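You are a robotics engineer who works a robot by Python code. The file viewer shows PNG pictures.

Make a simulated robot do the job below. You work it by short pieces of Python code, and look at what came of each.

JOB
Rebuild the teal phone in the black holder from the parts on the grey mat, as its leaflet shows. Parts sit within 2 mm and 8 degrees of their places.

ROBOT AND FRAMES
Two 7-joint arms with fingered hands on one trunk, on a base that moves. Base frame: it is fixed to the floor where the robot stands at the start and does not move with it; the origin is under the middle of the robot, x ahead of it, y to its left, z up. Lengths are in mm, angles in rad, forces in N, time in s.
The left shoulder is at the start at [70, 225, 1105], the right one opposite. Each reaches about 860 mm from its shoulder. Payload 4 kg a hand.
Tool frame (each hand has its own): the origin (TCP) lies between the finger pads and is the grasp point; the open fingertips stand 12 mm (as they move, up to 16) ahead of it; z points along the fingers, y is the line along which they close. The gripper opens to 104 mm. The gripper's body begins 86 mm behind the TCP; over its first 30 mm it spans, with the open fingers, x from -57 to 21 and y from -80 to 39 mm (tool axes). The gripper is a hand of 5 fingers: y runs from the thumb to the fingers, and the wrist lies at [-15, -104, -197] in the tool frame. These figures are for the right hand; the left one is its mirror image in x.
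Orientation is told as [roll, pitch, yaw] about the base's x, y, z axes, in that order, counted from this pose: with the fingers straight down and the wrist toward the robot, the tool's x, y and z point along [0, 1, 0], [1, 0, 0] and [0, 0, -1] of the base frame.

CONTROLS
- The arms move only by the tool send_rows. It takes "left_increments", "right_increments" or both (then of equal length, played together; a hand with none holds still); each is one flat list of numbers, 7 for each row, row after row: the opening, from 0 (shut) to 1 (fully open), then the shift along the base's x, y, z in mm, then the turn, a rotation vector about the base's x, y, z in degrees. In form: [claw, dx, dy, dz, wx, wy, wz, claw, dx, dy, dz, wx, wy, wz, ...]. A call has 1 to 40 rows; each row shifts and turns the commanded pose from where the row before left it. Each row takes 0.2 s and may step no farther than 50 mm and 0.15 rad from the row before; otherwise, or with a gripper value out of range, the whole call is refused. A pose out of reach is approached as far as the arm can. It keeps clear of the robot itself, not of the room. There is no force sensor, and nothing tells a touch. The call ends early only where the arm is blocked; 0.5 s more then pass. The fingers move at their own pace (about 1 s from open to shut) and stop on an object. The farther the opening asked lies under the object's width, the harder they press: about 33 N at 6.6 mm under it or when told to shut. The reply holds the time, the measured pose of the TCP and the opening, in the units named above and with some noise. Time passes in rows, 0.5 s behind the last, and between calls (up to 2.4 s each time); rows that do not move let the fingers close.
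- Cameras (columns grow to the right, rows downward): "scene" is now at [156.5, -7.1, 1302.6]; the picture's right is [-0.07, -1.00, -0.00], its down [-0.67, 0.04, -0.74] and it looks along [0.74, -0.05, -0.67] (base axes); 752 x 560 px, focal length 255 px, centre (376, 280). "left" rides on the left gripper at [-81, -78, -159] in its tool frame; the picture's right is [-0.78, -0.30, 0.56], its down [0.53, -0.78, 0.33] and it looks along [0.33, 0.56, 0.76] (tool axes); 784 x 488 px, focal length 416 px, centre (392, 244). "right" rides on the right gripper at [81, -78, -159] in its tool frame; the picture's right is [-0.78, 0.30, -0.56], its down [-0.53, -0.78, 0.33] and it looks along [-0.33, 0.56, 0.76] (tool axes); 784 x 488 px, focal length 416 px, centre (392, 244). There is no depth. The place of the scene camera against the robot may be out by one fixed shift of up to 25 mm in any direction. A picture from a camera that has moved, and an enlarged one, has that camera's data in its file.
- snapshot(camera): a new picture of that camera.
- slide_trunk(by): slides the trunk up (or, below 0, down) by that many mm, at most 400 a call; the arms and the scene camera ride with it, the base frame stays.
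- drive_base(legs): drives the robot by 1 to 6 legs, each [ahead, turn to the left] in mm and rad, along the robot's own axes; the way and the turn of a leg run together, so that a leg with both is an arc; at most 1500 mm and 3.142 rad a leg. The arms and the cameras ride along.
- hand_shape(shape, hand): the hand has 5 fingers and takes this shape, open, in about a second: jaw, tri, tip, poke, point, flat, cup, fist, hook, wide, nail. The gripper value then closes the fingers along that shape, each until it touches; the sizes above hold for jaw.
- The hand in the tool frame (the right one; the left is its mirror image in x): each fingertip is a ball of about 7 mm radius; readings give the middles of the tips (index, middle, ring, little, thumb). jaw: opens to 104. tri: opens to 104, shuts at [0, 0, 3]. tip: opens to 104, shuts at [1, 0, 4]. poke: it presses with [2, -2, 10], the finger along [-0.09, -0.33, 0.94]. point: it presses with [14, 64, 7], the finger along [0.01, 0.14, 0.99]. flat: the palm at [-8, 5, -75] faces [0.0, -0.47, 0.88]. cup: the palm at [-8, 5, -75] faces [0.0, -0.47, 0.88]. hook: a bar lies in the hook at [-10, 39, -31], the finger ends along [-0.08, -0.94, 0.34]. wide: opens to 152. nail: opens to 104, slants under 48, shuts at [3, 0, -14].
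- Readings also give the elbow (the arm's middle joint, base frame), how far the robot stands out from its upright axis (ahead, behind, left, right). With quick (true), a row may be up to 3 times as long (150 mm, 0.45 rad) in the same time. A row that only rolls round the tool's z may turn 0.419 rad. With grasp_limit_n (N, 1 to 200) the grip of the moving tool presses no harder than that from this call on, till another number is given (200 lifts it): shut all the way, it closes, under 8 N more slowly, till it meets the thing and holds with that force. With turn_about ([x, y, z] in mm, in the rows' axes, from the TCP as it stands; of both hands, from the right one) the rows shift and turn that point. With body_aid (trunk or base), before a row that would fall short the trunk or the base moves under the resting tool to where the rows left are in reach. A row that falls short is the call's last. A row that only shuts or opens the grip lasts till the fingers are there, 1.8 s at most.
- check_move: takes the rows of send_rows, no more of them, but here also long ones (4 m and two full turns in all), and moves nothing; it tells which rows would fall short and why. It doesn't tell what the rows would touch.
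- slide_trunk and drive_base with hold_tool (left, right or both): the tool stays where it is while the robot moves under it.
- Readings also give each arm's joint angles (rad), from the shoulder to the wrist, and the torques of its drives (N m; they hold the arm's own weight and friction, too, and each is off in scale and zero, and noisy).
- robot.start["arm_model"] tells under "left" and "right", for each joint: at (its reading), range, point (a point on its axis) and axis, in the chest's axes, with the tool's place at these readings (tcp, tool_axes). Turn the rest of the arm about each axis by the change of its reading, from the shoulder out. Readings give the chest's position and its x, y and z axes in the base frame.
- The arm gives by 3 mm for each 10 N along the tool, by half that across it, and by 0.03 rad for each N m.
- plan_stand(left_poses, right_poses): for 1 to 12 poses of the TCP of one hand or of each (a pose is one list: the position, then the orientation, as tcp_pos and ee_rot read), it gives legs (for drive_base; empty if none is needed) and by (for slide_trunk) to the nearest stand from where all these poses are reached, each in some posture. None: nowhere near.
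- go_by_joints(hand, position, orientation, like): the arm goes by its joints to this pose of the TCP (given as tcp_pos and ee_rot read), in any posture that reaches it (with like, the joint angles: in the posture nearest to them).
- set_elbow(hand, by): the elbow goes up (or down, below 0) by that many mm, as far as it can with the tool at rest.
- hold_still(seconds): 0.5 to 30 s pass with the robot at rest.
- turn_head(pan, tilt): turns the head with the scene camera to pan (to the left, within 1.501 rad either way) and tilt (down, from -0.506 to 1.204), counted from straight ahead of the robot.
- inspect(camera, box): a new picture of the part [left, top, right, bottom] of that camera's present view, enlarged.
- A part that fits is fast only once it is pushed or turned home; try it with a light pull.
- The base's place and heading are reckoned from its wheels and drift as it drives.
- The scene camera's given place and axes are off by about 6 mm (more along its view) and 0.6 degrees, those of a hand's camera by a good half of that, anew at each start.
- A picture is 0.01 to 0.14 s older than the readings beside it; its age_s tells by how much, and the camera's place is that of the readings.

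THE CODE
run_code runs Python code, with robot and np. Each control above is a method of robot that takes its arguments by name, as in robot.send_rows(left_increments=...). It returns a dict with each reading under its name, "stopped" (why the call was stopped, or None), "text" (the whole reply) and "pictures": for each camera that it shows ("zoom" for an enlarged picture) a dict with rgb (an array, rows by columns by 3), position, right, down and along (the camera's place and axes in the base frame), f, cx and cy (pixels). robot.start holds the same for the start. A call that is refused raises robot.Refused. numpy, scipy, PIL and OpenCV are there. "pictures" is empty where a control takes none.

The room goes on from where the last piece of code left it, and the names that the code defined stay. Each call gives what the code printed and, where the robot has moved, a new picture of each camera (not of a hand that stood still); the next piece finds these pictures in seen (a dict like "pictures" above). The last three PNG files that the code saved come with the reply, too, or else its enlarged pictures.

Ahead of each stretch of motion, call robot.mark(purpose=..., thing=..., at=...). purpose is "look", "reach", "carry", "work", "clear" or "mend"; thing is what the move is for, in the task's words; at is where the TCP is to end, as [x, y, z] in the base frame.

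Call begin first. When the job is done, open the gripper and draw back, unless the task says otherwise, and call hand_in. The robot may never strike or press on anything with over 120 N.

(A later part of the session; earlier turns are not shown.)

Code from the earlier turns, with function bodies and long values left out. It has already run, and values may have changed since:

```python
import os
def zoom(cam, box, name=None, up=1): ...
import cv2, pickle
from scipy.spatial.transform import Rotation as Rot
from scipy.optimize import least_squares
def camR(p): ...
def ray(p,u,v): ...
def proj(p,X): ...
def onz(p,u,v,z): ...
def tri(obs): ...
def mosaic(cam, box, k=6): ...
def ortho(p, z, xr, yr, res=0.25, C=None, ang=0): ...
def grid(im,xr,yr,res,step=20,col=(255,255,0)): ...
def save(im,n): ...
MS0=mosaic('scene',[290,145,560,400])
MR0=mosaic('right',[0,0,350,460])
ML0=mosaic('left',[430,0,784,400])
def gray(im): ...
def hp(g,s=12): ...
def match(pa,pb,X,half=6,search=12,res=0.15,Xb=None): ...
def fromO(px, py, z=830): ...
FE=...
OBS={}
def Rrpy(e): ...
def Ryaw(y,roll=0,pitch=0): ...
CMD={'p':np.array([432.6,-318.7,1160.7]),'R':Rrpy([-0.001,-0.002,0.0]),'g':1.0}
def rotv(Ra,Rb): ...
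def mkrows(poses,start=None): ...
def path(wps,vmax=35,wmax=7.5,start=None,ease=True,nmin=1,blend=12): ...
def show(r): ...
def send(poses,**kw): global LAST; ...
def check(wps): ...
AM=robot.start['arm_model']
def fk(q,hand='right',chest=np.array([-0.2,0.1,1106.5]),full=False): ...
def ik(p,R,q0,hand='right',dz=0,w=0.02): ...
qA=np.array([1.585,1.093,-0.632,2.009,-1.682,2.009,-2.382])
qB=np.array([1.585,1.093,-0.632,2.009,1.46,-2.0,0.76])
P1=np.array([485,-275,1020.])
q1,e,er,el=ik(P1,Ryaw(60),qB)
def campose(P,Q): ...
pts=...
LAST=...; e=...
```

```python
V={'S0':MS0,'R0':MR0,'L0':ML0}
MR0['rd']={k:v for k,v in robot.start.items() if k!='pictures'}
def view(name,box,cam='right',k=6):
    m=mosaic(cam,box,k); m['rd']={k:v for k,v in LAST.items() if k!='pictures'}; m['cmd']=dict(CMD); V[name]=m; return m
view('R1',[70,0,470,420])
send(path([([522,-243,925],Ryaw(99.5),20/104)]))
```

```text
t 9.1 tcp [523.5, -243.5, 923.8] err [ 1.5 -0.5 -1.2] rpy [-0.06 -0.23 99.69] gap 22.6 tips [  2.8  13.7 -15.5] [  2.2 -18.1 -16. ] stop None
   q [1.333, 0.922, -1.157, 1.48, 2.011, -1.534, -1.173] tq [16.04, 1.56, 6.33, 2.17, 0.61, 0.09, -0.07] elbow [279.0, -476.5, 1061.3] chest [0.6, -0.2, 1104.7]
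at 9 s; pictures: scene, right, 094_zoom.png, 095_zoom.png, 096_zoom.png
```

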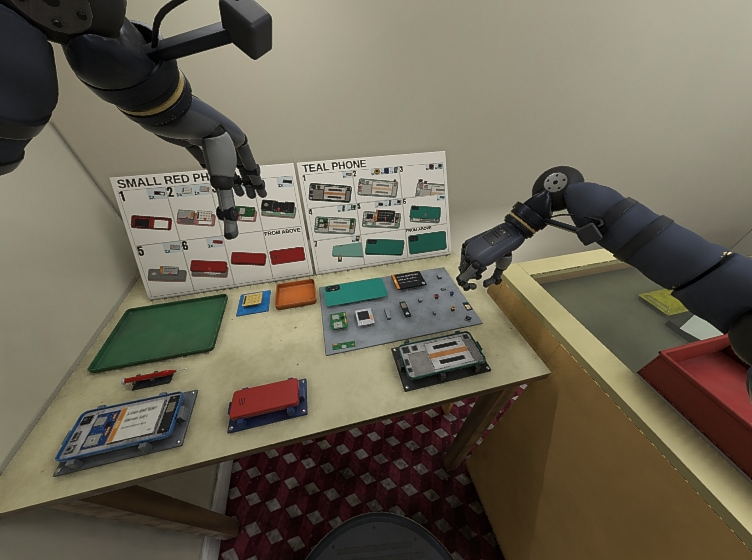

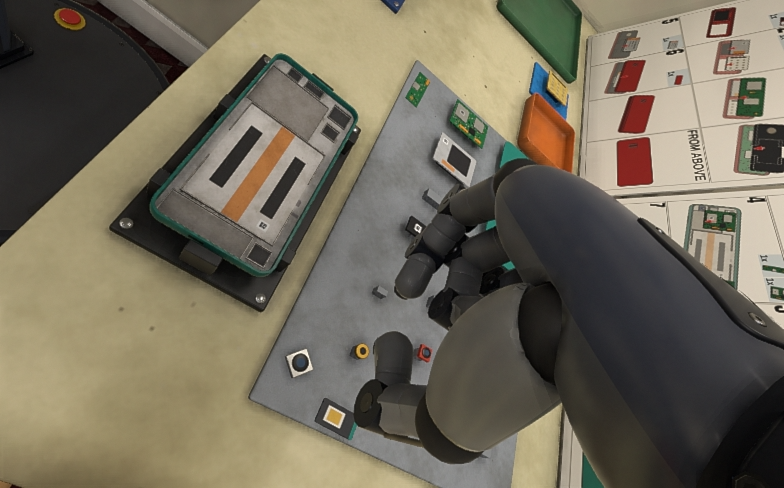

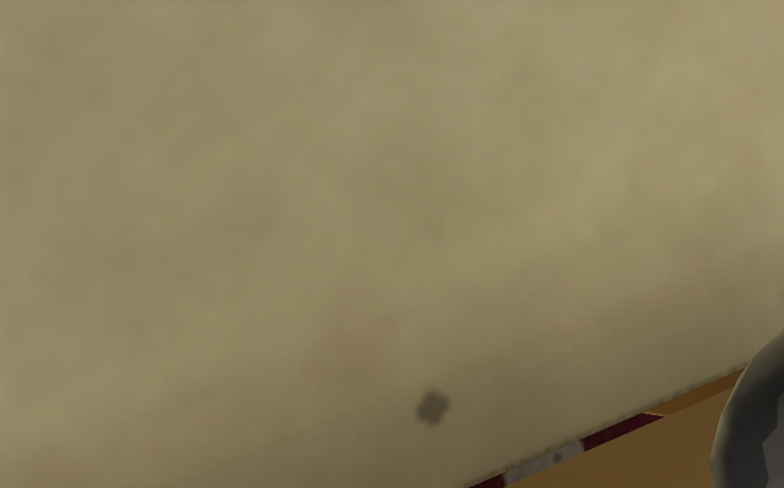

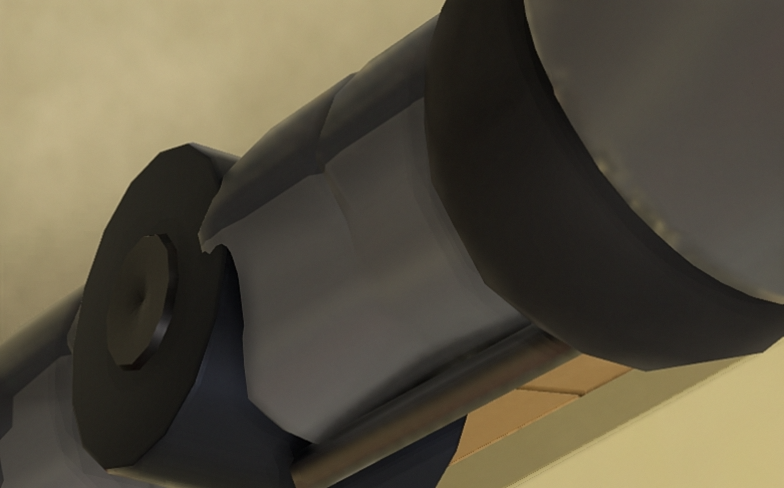

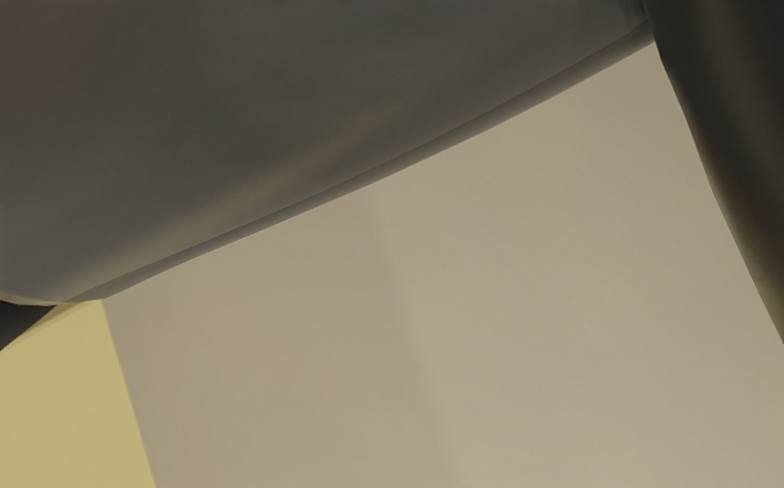

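```python
view('R2',[100,40,520,450])
view('S2',[440,235,520,305],'scene')
p=zoom('scene',[450,255,510,300],'a.png',1.5)
p=zoom('right',[320,230,520,440],'b.png',1.5)
r=robot.snapshot(camera='right'); print(r['text'][:900])
save(cv2.resize(V['R2']['rgb'],None,fx=0.5,fy=0.5,interpolation=cv2.INTER_AREA),'c.png')
```

```text
taken
at 9 s; pictures: a.png, b.png, c.png
```

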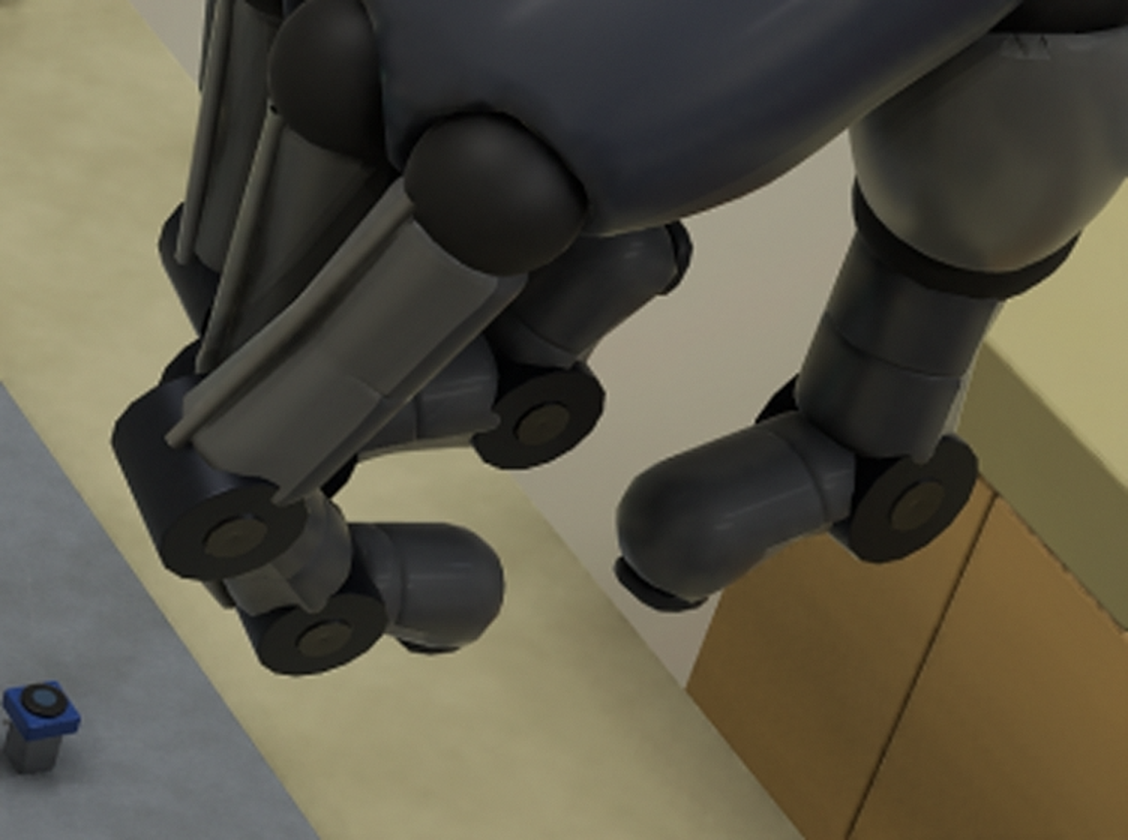

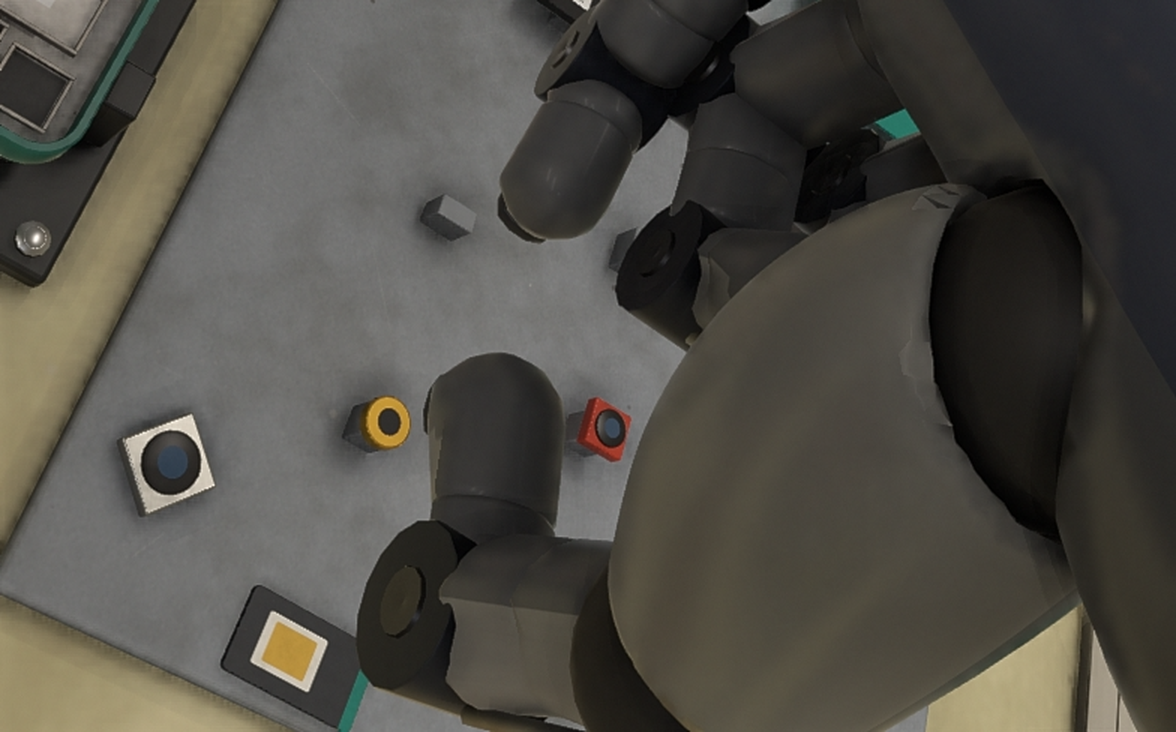

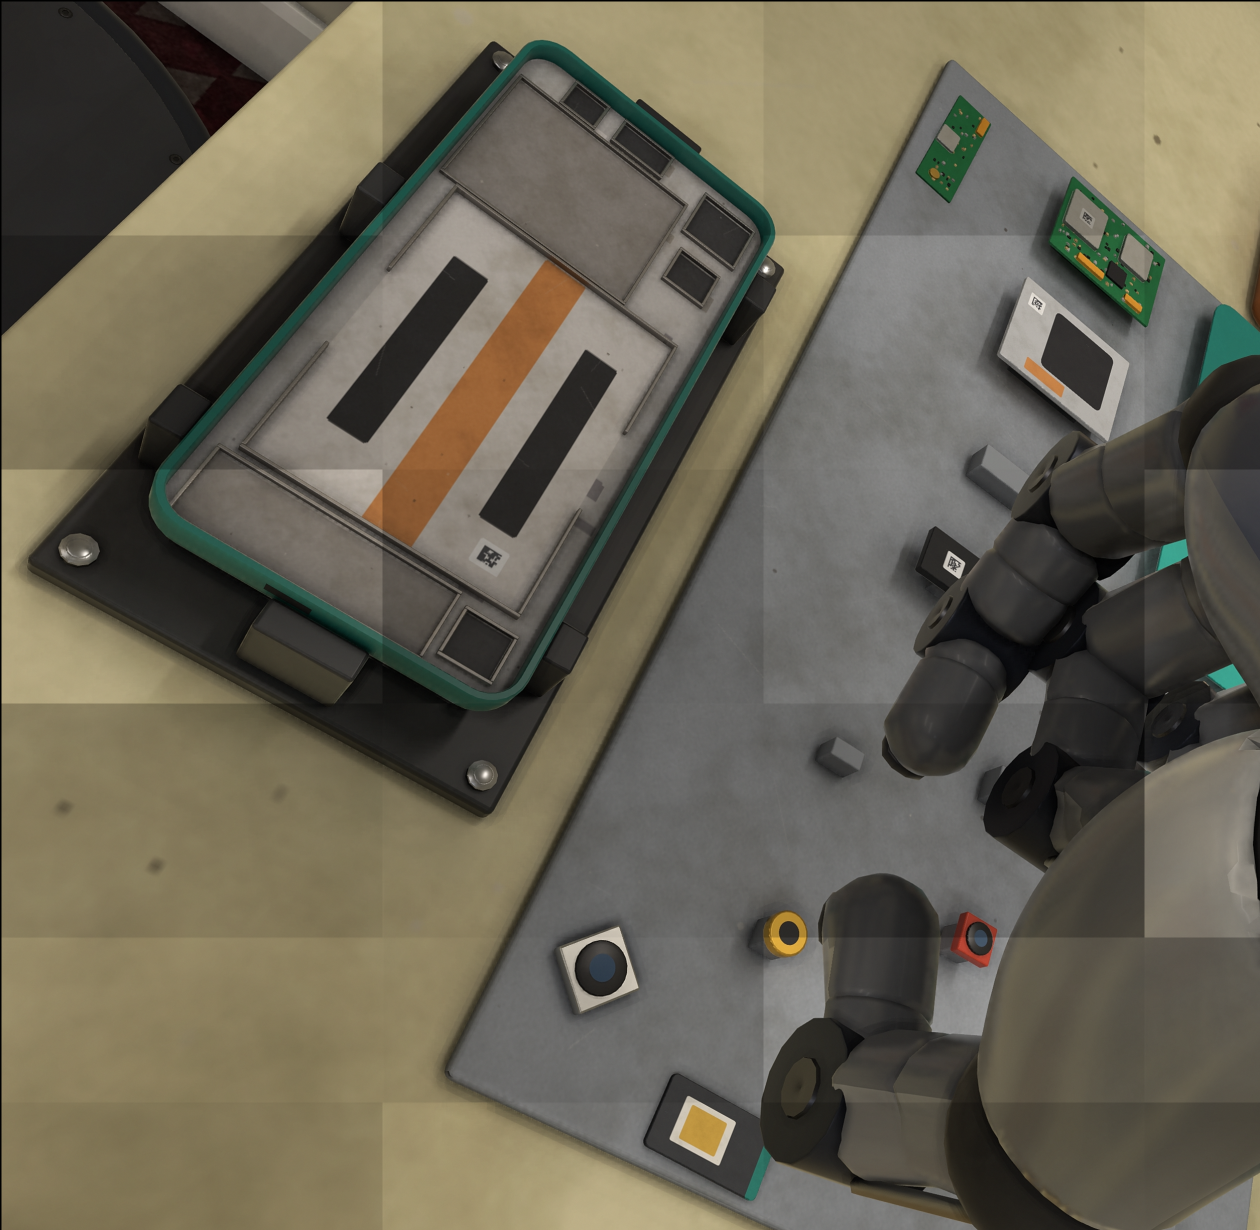

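```python
def corr(p,d):
    """apply camera-frame correction d=(rx,ry,rz [rad], tx,ty,tz [mm])"""
    R=camR(p); q=dict(p); q['position']=np.array(p['position'],float)+R@d[3:6]; R2=R@Rot.from_rotvec(d[:3]).as_matrix()
    q['right'],q['down'],q['along']=R2.T; return q
REF={k:'S0' for k in FE}
PZ={}
for k,((px,py),z,h) in FE.items():
    uv=OBS[k]['S0']; X=onz(MS0,*uv,z); s=k
    for n in('R1','R2'):
        m=match(MS0,V[n],X,h,12)
        if m and m[2]>0.8:
            OBS[k][n]=m[1]; s+=' | %s %.2f'%(n,m[2])
    rr=[(V[n],*OBS[k][n]) for n in OBS[k] if n[0]=='R']
    if len(rr)>1: s+=' %s %s'%tri(rr)
    print(s)
```

```text
spot1 | R1 0.99 [705.85  48.48 811.13] [0.29, 0.29]
spot2
spot3 | R1 0.90 [ 710.85 -177.1   812.82] [0.68, 0.68]
spot4 | R1 0.93 [ 598.67 -107.6   814.18] [0.26, 0.26]
spot5 | R1 0.97
spot6 | R1 0.94
spot7 | R1 0.99 | R2 0.99 [517.14 116.73 817.89] [0.72, 0.72]
spot8 | R2 0.97 [ 445.89 -279.56  808.89] [1.3, 1.3]
spot9 | R1 0.89 | R2 0.97 [ 427.08 -280.63  810.35] [1.67, 0.43, 1.38]
spot10 | R2 0.83
spot11
sim | R1 0.98 | R2 0.98 [ 568.59 -260.23  811.44] [0.75, 0.61, 0.86]
subU | R1 0.95 | R2 0.91 [467.38  48.09 824.65] [0.62, 0.62]
subL | R1 0.93 | R2 0.88 [473.84  68.06 824.07] [0.57, 0.57]
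subR | R1 0.86
mbQR | R1 0.94 | R2 0.94 [521.78  62.17 833.9 ] [0.75, 0.75]
shQR | R1 0.92 | R2 0.93 [523.72   8.35 832.56] [0.77, 0.77]
shO | R1 0.90 | R2 0.83 [539.49 -15.67 832.3 ] [0.83, 0.83]
spQR | R1 0.97 | R2 0.97 [ 545.88 -101.    829.99] [0.43, 0.9, 0.96]
spG | R1 0.82 [575.15 -94.54 825.99] [0.2, 0.2]
batQR | R1 0.95 [ 654.06 -161.44  826.06] [0.55, 0.55]
batC | R1 0.91 [662.95 -84.56 827.8 ] [0.4, 0.4]
batT
covL | R1 0.97
covR | R1 0.97
silver
red | R1 0.82 [ 604.59 -186.45  824.31] [0.46, 0.46]
blue
gold | R1 0.87 [ 559.68 -216.64  821.57] [0.35, 0.35]
ear | R1 0.97 | R2 0.81 [ 615.85 -216.83  843.63] [3.64, 4.31, 3.94]
phQR | R1 0.98 | R2 0.98 [ 451.98 -198.32  836.61] [0.8, 0.73, 0.47]
phA | R1 0.99 | R2 1.00 [ 439.46 -139.61  838.64] [0.7, 0.76, 0.38]
phB | R1 1.00 | R2 1.00 [ 449.13 -191.73  836.94] [0.8, 0.74, 0.46]
phC | R1 1.00 | R2 1.00 [ 405.06 -145.76  839.28] [1.0, 0.71, 0.55]
phD | R1 1.00 | R2 1.00 [ 414.1  -197.9   837.92] [1.18, 0.69, 0.76]
phM | R1 0.86 | R2 0.81 [ 462.11 -215.12  836.93] [0.74, 0.69, 0.45]
phO1 | R1 0.92 | R2 0.94 [ 419.97 -128.83  840.38] [0.76, 0.74, 0.33]
phO2 | R1 0.83 [ 434.3  -207.24  832.59] [0.44, 0.44]
phP1 | R1 0.80
phP2 | R1 0.88 | R2 0.84 [ 440.76 -102.45  841.52] [0.37, 0.37]
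phP3
phP4 | R1 0.86
at 9 s; pictures: none, as the robot has not moved
```

```python
OBS['ear'].pop('R2',None)
GROUP={'table':['spot1','spot2','spot7','spot8','spot9','spot10','spot11'],'mat':['spot3','spot4','spot5','spot6'],'floor':['phQR','phA','phB','phC','phD'],'bat':['batQR','batC','batT'],'cov':['covL','covR'],'sh':['shQR','shO']}
WEAK=['phO1','phO2','phM','phP1','phP2','phP3','phP4','red','gold','ear','blue','silver','subL','subR','subU','spG']
def ba(OBS,verbose=True,sv=(0.0004,0.15)):
    names=[k for k in OBS if len(OBS[k])>1]; vs=sorted({n for k in names for n in OBS[k]})
    X0=np.array([tri([(V[n],*OBS[k][n]) for n in OBS[k]])[0] for k in names])
    ci={'right':0,'left':1,'scene':2}
    def unpack(x): return x[:18].reshape(3,6),x[18:18+6*len(vs)].reshape(-1,6),x[18+6*len(vs):].reshape(-1,3)
    idx={n:[i for i,k in enumerate(names) if n in OBS[k]] for n in vs}
    uv={n:np.array([OBS[names[i]][n] for i in idx[n]]) for n in vs}
    w={n:np.array([2.0 if names[i] in WEAK else 0.7 for i in idx[n]])[:,None] for n in vs}
    sc=np.array([1e-3]*3+[1]*3)
    def res(x,det=False):
        D,E,X=unpack(x); out=[];dd={}
        for j,n in enumerate(vs):
            q=corr(V[n],(D[ci[V[n]['cam']]]+E[j])*sc); e=proj(q,X[idx[n]])-uv[n]; dd[n]=e; out.append((e/w[n]).ravel())
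        out+= [D[0]/[5,5,5,3,3,3],D[1]/[5,5,5,3,3,3],D[2]/[10,10,10,15,15,15],(E/([sv[0]*1e3]*3+[sv[1]]*3)).ravel()]
        for g,ks in GROUP.items():
            z=np.array([X[names.index(k),2] for k in ks if k in names]); 
            if len(z)>1: out.append((z-z.mean())/0.05)
        return dd if det else np.concatenate(out)
    x0=np.r_[np.zeros(18+6*len(vs)),X0.ravel()]
    s=least_squares(res,x0,loss='soft_l1',f_scale=1.5,x_scale='jac'); D,E,X=unpack(s.x)
    cov=np.linalg.pinv(s.jac.T@s.jac); sd=np.sqrt(np.diag(cov))
    if verbose:
        print('D',D,'\nsd',sd[:18].reshape(3,6)); dd=res(s.x,True)
        for j,n in enumerate(vs): print(n,E[j],'rms',np.sqrt((dd[n]**2).mean()).round(2),[(names[idx[n][i]],dd[n][i].round(1).tolist()) for i in range(len(dd[n])) if np.abs(dd[n][i]).max()>2.5])
    return {c:D[i]*sc for c,i in ci.items()},{n:E[j]*sc for j,n in enumerate(vs)},dict(zip(names,X)),dict(zip(names,sd[18+6*len(vs):].reshape(-1,3)))
DC,EV,PT,SD=ba(OBS)
for k in PT: print(k,PT[k],SD[k])
```

```text
D [[-3.76  4.75  2.64 -0.43 -0.68  4.64]
 [ 0.31  1.62 -1.18 -0.59  1.8  -6.94]
 [ 8.77 -1.97  8.99  1.78  6.81 -1.14]] 
sd [[1.99 1.31 2.55 1.64 1.04 2.21]
 [2.41 1.99 2.69 1.75 1.38 2.41]
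 [1.27 2.77 2.35 1.31 2.26 2.09]]
L0 [ 0.    0.01 -0.01 -0.    0.   -0.01] rms 0.09 []
R0 [-0.29 -0.17  0.45 -0.1  -0.04  0.04] rms 0.33 []
R1 [ 0.18  0.88 -0.58  0.3   0.1  -0.32] rms 0.22 []
R2 [ 0.07 -0.36  0.07 -0.09 -0.06  0.2 ] rms 0.29 []
S0 [ 0.01 -0.    0.01  0.    0.   -0.  ] rms 5.33 [('spot10', [-46.2, -4.5])]
spot1 [699.91  35.65 821.99] [1.05 1.06 3.  ]
spot2 [ 737.13 -113.56  822.  ] [0.71 1.07 3.  ]
spot3 [ 701.1  -183.22  826.97] [0.55 0.93 2.99]
spot4 [ 594.27 -115.53  826.98] [0.55 0.63 2.99]
spot5 [504.81  31.04 826.97] [0.94 0.63 2.99]
spot6 [ 507.51 -141.41  826.97] [0.44 0.41 2.99]
spot7 [519.56 108.37 821.99] [1.19 0.78 3.  ]
spot8 [ 446.8 -280.2  822. ] [0.28 0.26 3.  ]
spot9 [ 428.89 -280.81  822.  ] [0.28 0.26 3.  ]
spot10 [399.79 -46.3  822.  ] [0.71 0.55 3.  ]
sim [ 562.27 -262.53  828.37] [0.38 0.49 3.03]
subU [470.55  41.4  828.58] [0.98 0.65 3.01]
subL [476.95  60.67 828.18] [1.05 0.69 3.02]
subR [474.58  22.16 828.2 ] [0.93 0.62 3.03]
mbQR [523.8   55.15 837.58] [1.02 0.69 3.  ]
shQR [525.27   2.17 836.63] [0.85 0.61 2.99]
shO [540.45 -21.55 836.63] [0.78 0.6  2.99]
spQR [ 544.96 -107.36  837.74] [0.53 0.51 2.98]
spG [ 571.98 -102.54  837.63] [0.61 0.6  3.02]
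batQR [ 646.72 -167.82  839.38] [0.5  0.76 2.99]
batC [656.77 -93.3  839.38] [0.66 0.83 2.99]
batT [ 679.18 -133.79  839.39] [0.6  0.88 2.99]
covL [647.54  83.64 835.97] [1.16 0.98 3.  ]
covR [650.07  64.95 835.97] [1.1  0.96 3.  ]
red [ 598.38 -191.83  838.8 ] [0.86 0.68 3.23]
gold [ 554.36 -220.76  837.91] [0.71 0.53 3.22]
ear [ 628.46 -218.32  829.59] [1.01 0.74 3.29]
phQR [ 453.38 -201.54  845.34] [0.27 0.27 2.97]
phA [ 441.84 -143.97  845.34] [0.4  0.3  2.97]
phB [ 450.72 -195.07  845.34] [0.28 0.27 2.97]
phC [ 408.48 -149.5   845.34] [0.39 0.31 2.97]
phD [ 416.94 -200.56  845.34] [0.28 0.27 2.97]
phM [ 462.91 -218.    846.57] [0.3  0.34 3.03]
phO1 [ 423.06 -132.89  845.98] [0.45 0.42 3.  ]
phO2 [ 434.99 -210.97  847.1 ] [0.36 0.35 3.15]
phP1 [440.04 -86.49 846.57] [0.64 0.65 3.1 ]
phP2 [ 443.75 -105.79  845.48] [0.54 0.57 3.03]
phP4 [396.48 -87.79 846.41] [0.61 0.62 3.07]
at 9 s; pictures: none, as the robot has not moved
```

```python
OBS['spot10'].pop('R2',None)
r=robot.snapshot(camera='right'); print(r.keys())
def toolpose(p):
    """tool pose from the hand camera's reported pose"""
    Rc=camR(p); Q=Rc@TC_R.T; return np.array(p['position'])-Q@TC_t, Q
# nominal mount from readings
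Ts=[]
for n in('R0','R1','R2'):
    p=V[n]; Q=Rrpy(p['rd']['right_ee_rot']); P=np.array(p['rd']['right_tcp_pos'])
    Ts.append((Q.T@camR(p),Q.T@(p['position']-P))); print(n,Ts[-1][1],Rot.from_matrix(Ts[-1][0]).as_rotvec()*1000,p['spread'])
TC_R=Rot.from_matrix([t[0] for t in Ts]).mean().as_matrix(); TC_t=np.mean([t[1] for t in Ts],0)
def cv_(n): return corr(V[n],DC[V[n]['cam']]+EV.get(n,0))
def draw_ball(im,p,X,rad,col=(0,255,0),off=(0,0),s=1):
    d=X-p['position']; L=np.linalg.norm(d); d/=L; a=np.cross(d,[0,0,1.]);a/=np.linalg.norm(a);b=np.cross(d,a)
    t=np.linspace(0,2*np.pi,60); Y=X-d*rad*rad/L+rad*np.sqrt(1-(rad/L)**2)*(np.outer(np.cos(t),a)+np.outer(np.sin(t),b))
    uv=(proj(p,Y)-0.5-off)*s
    for u in uv: cv2.circle(im,(int(round(u[0])),int(round(u[1]))),1,col,-1)
def crop(p,X,half,s=1,gam=0.7):
    c=proj(p,X)[0].astype(int); l,t=max(0,c[0]-half),max(0,c[1]-half)
    im=p['rgb'][t:c[1]+half,l:c[0]+half]; im=(255*(im/255.)**gam).astype(np.uint8)
    if s!=1: im=cv2.resize(im,None,fx=s,fy=s,interpolation=cv2.INTER_CUBIC)
    return np.ascontiguousarray(im),np.array([l,t])
P,Q=toolpose(V['R2']); ft=np.array(V['R2']['rd']['right_fingertips']); print(P,ft)
for n,f,h,s in(('R2','a.png',480,1),('S2','b.png',120,4)):
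    p=cv_(n); im,off=crop(p,P+Q@[2,0,-14],h,s)
    for i in(0,4): draw_ball(im,p,P+Q@ft[i],7,off=off,s=s)
    save(im,f); print(off)
```

```text
dict_keys(['stopped', 'text', 'taken', 'pictures'])
R0 [  81.54  -79.08 -158.94] [-672.02  670.27 2506.74] [0. 0. 0.]
R1 [  82.33  -79.32 -158.18] [-673.4   673.3  2506.82] [0. 0. 0.]
R2 [  82.85  -77.29 -160.19] [-674.62  669.43 2508.29] [0. 0. 0.]
[ 522.95 -242.56  924.89] [[  2.8  13.7 -15.5]
 [ -9.3  -4.  -48.4]
 [-25.   -6.7 -56.8]
 [-36.   -7.7 -63.1]
 [  2.2 -18.1 -16. ]]
[1338 1170]
[108 183]
at 9 s; pictures: a.png, b.png
```

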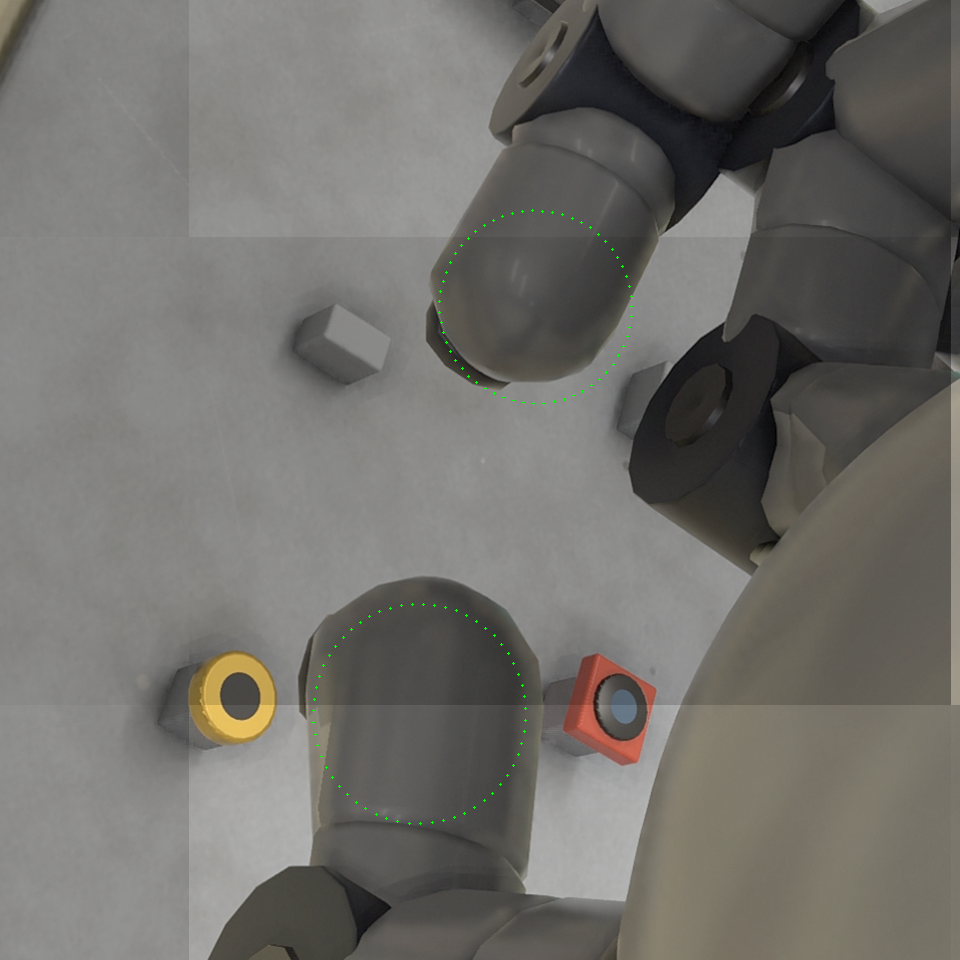

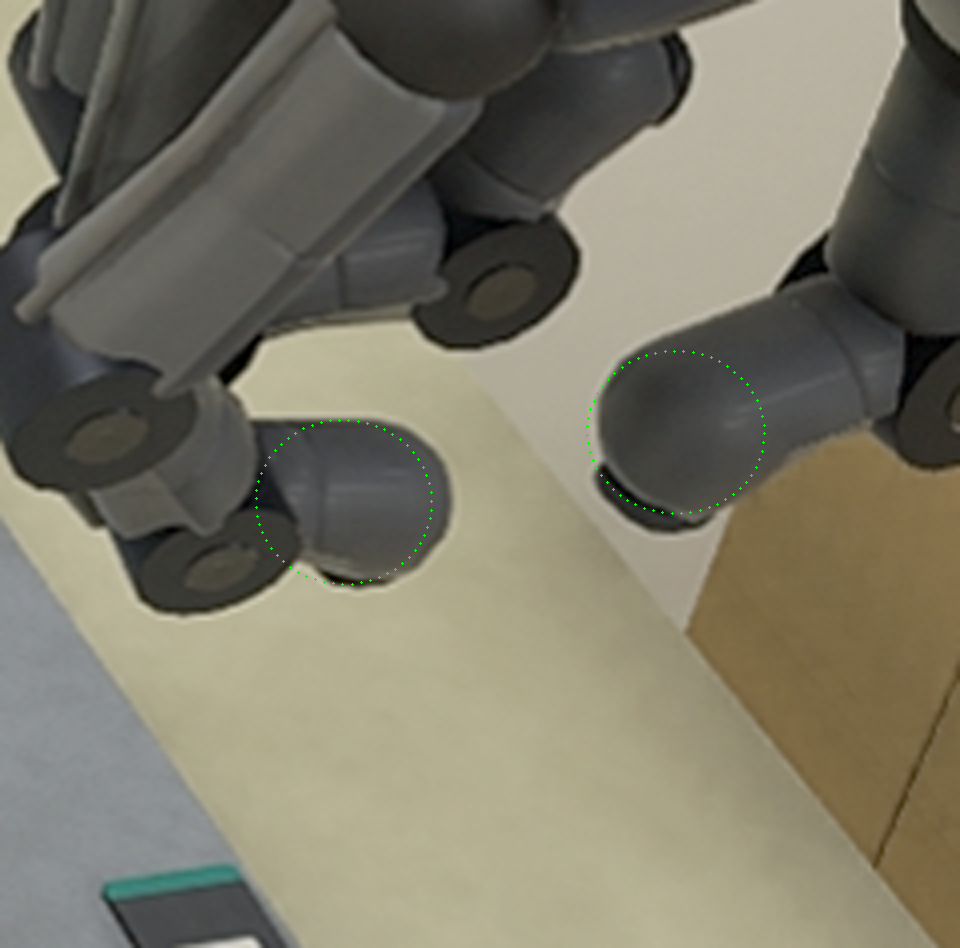

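```python
def rel(r):
    p=r['pictures']['right']; Q=Rrpy(r['right_ee_rot']); P=np.array(r['right_tcp_pos'])
    return Q.T@(p['position']-P),Rot.from_matrix(Q.T@camR(p)).as_rotvec()*1000
print(LAST['pictures']['right']['position'],V['R2']['position'],rel(LAST))
print(LAST['pictures']['scene']['position'],V['S2']['position'],V['S0']['position'])
r=robot.hold_still(seconds=0.5); show(r); print(r['pictures'].keys()); LAST=r
p=robot.snapshot(camera='right')['pictures']['right']; r['pictures']={'right':p}; print(p['position'],rel(r))
print(fk(r['right_joint angles'],chest=np.array(r['chest position']))[0])
save(p['rgb'][200:450,300:550],'a.png')
```

```text
Traceback (most recent call last):
  File "code21", line 5, in <module>
    print(LAST['pictures']['right']['position'],V['R2']['position'],rel(LAST))
          ~~~~~~~~~~~~~~~~^^^^^^^^^
KeyError: 'right'
at 9 s; pictures: none, as the robot has not moved
```

```python
print(LAST['pictures'].keys(), seen.keys())
if 'right' in seen: print(seen['right']['position'])
print(V['R2']['position'],V['S2']['position'],V['S0']['position'])
r=robot.hold_still(seconds=0.5); show(r); LAST=r
p=robot.snapshot(camera='right')['pictures']['right']; r['pictures']={'right':p}; print(p['position'],rel(r))
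print(fk(r['right_joint angles'],chest=np.array(r['chest position']))[0])
save(p['rgb'][200:450,300:550],'a.png')
```

```text
dict_keys([]) dict_keys(['scene', 'right', 'left'])
[ 454.8 -334.3 1083.6]
[ 454.8 -334.3 1083.6] [ 156.6   -7.1 1302.1] [ 156.5   -7.1 1302.6]
t 9.6 tcp [523.3, -243.4, 924.2] err [ 1.3 -0.4 -0.8] rpy [-0.06 -0.23 99.69] gap 19.7 tips [  3.6  17.  -13.9] [  2.  -18.1 -15.2] stop None
   q [1.332, 0.922, -1.157, 1.482, 2.011, -1.534, -1.171] tq [15.25, 1.8, 6.5, 1.76, 0.55, 0.11, -0.13] elbow [279.0, -476.5, 1061.3] chest [0.5, -0.2, 1104.9]
[ 454.6 -334.2 1083.9] (array([  82.85,  -77.29, -160.09]), array([-674.64,  670.39, 2508.9 ]))
[ 522.19 -243.55  925.74]
at 10 s; pictures: scene, a.png
```

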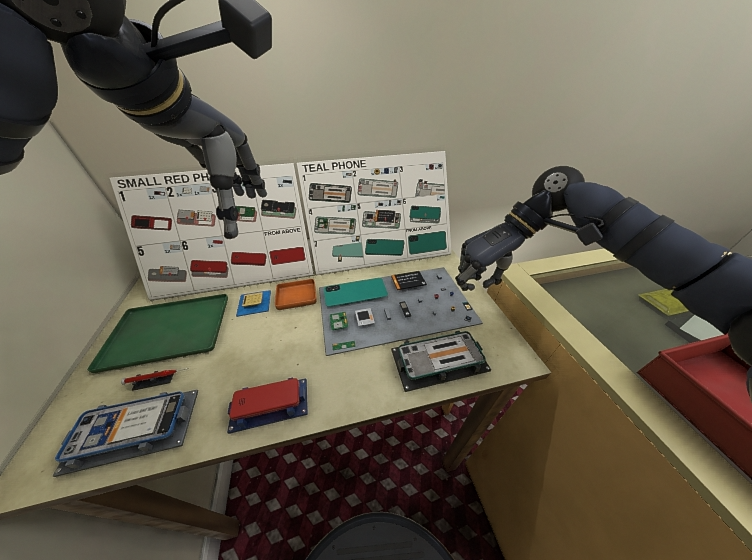

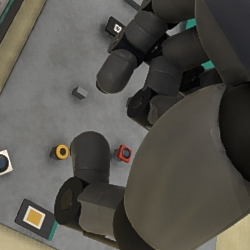

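```python
view('R3',[270,235,470,420]); view('S3',[400,235,520,335],'scene')
DC,EV,PT,SD=ba(OBS,False)
P,Q=toolpose(V['R3']); ft=np.array(V['R3']['rd']['right_fingertips'])
for n,f,h,s in(('R3','a.png',380,1.5),('S3','b.png',110,5)):
    p=cv_(n); im,off=crop(p,P+Q@[2,0,-14],h,s)
    for i,rad in((0,7.3),(4,8.1)): draw_ball(im,p,P+Q@ft[i],rad,off=off,s=s)
    save(im,f); print(off)
for k in('spot3','spot4','sim','batQR'):
    m=match(cv_('S0'),cv_('S3'),PT[k],5,4); 
    if m: print(k,m[1]-proj(cv_('S3'),PT[k])[0],m[2])
```

```text
[416  97]
[358 194]
spot3 [-0.14 -0.1 ] 0.9461604356765747
spot4 [-0.06 -0.15] 0.989041268825531
sim [-0.01  0.01] 0.99416184425354
batQR [-0.02 -0.  ] 0.966443657875061
at 10 s; pictures: a.png, b.png
```

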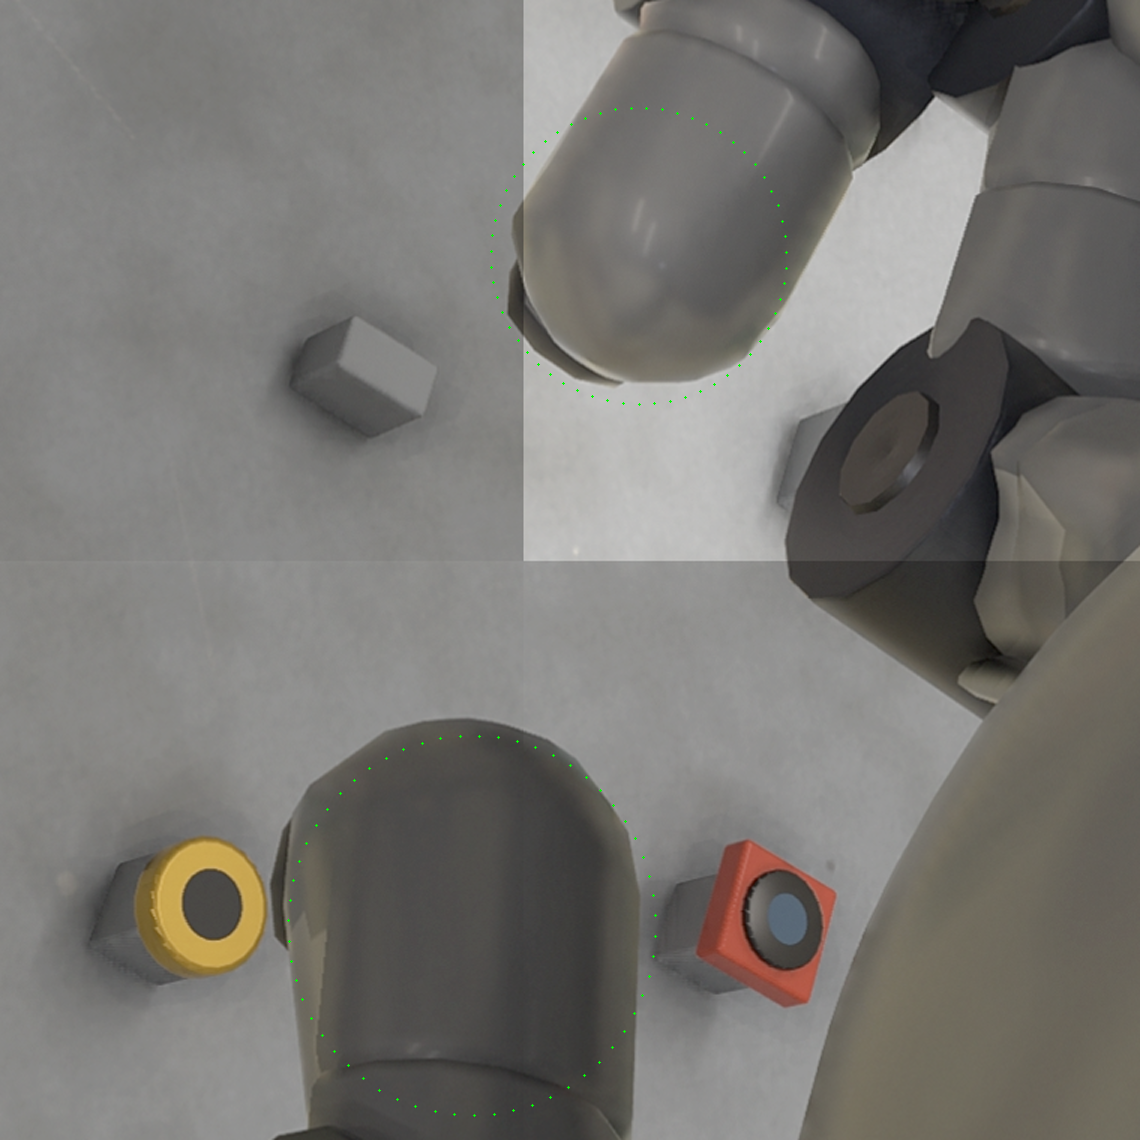

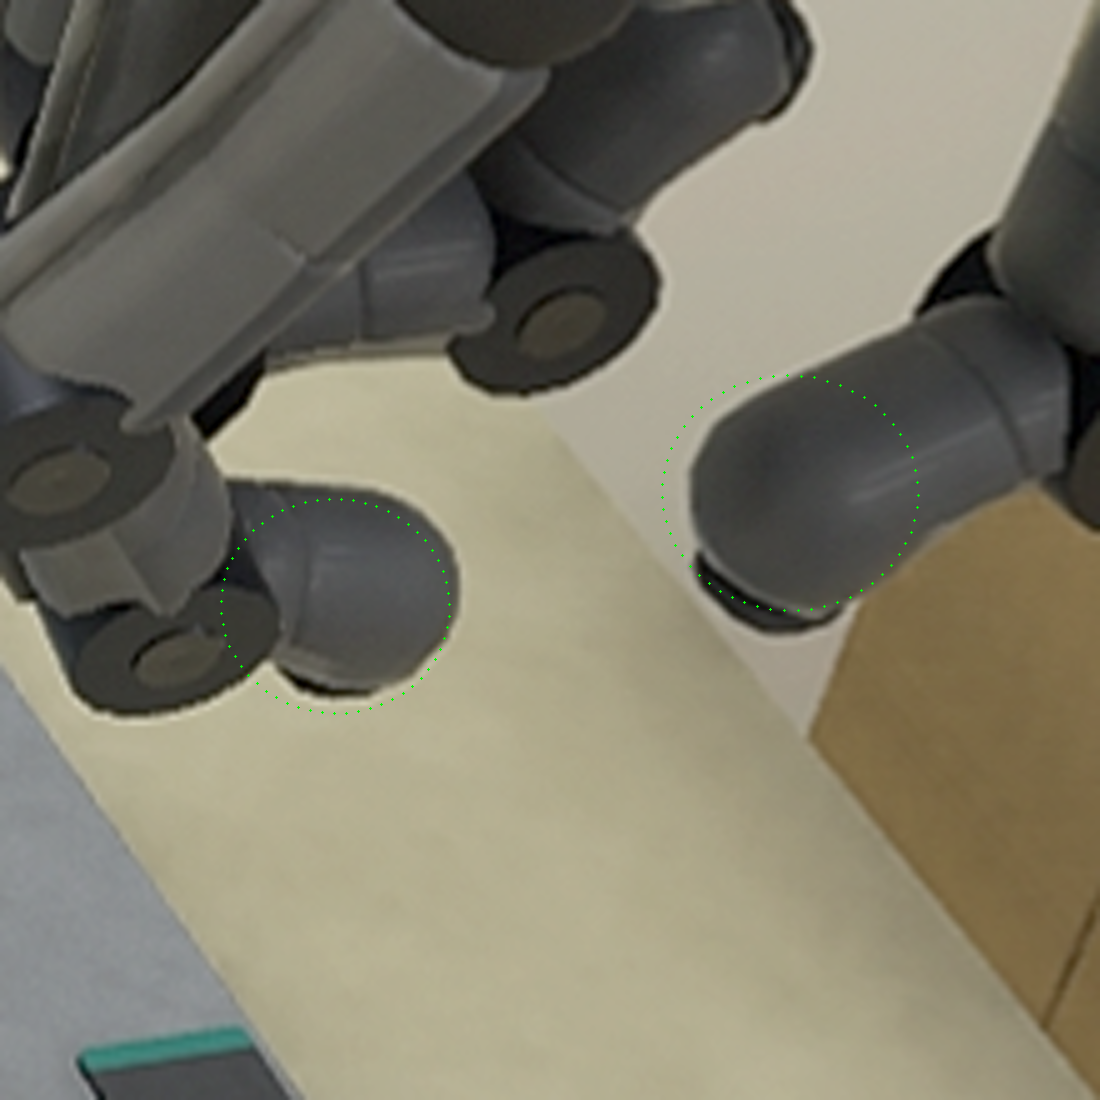

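```python
pr,ps=cv_('R3'),cv_('S3')
fr=lambda u,v:(416+u/1.5,97+v/1.5); fs=lambda u,v:(358+u/5,194+v/5)
def totool(X): return Q.T@(X-P)
for nm,a,b in(('index',(652,245),(357,587)),('thumb',(463,896),(808,497))):
    X,e=tri([(pr,*fr(*a)),(ps,*fs(*b))]); print(nm,totool(X),e, np.linalg.norm(X-pr['position']),np.linalg.norm(X-ps['position']))
print(ft)
print('cam in tool',totool(pr['position']),'scene in tool',totool(ps['position']))
pa=zoom('scene',[456,272,502,300]); im=(255*(pa['rgb']/255.)**0.6).astype(np.uint8); save(cv2.resize(im,None,fx=1.6,fy=1.6,interpolation=cv2.INTER_CUBIC),'a.png'); print(pa['f'],pa['cx'],pa['cy'])
pb=zoom('right',[380,235,470,310]); im=(255*(pb['rgb']/255.)**0.6).astype(np.uint8); save(cv2.resize(im,None,fx=1.5,fy=1.5,interpolation=cv2.INTER_CUBIC),'b.png'); print(pb['f'],pb['cx'],pb['cy'])
pc=zoom('right',[330,320,450,430]); im=(255*(pc['rgb']/255.)**0.6).astype(np.uint8); save(cv2.resize(im,None,fx=1.5,fy=1.5,interpolation=cv2.INTER_CUBIC),'c.png'); print(pc['f'],pc['cx'],pc['cy'])
print(sorted(os.listdir('.'))[:12])
```

```text
index [  4.29  16.46 -16.25] [0.1, 0.1] 183.84611063307182 554.6600068937325
thumb [  3.74 -17.82 -16.67] [0.04, 0.04] 169.20536617578432 572.6086984302515
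[[  3.6  17.  -13.9]
 [ -8.7  -4.5 -46.5]
 [-25.8  -7.3 -55.2]
 [-36.5  -7.9 -61.5]
 [  2.  -18.1 -15.2]]
cam in tool [  81.32  -75.63 -155.48] scene in tool [ 327.36  293.5  -371.96]
4079.4 -1272.0 184.0
2707.3 177.3 58.6
1845.9 400.9 -337.2
['.link', '.mark', '.new', '.shown', 'a.png', 'b.png', 'c.png', 'm0.pkl', 'now.json', 'pics', 'printed.txt']
at 10 s; pictures: a.png, b.png, c.png
```

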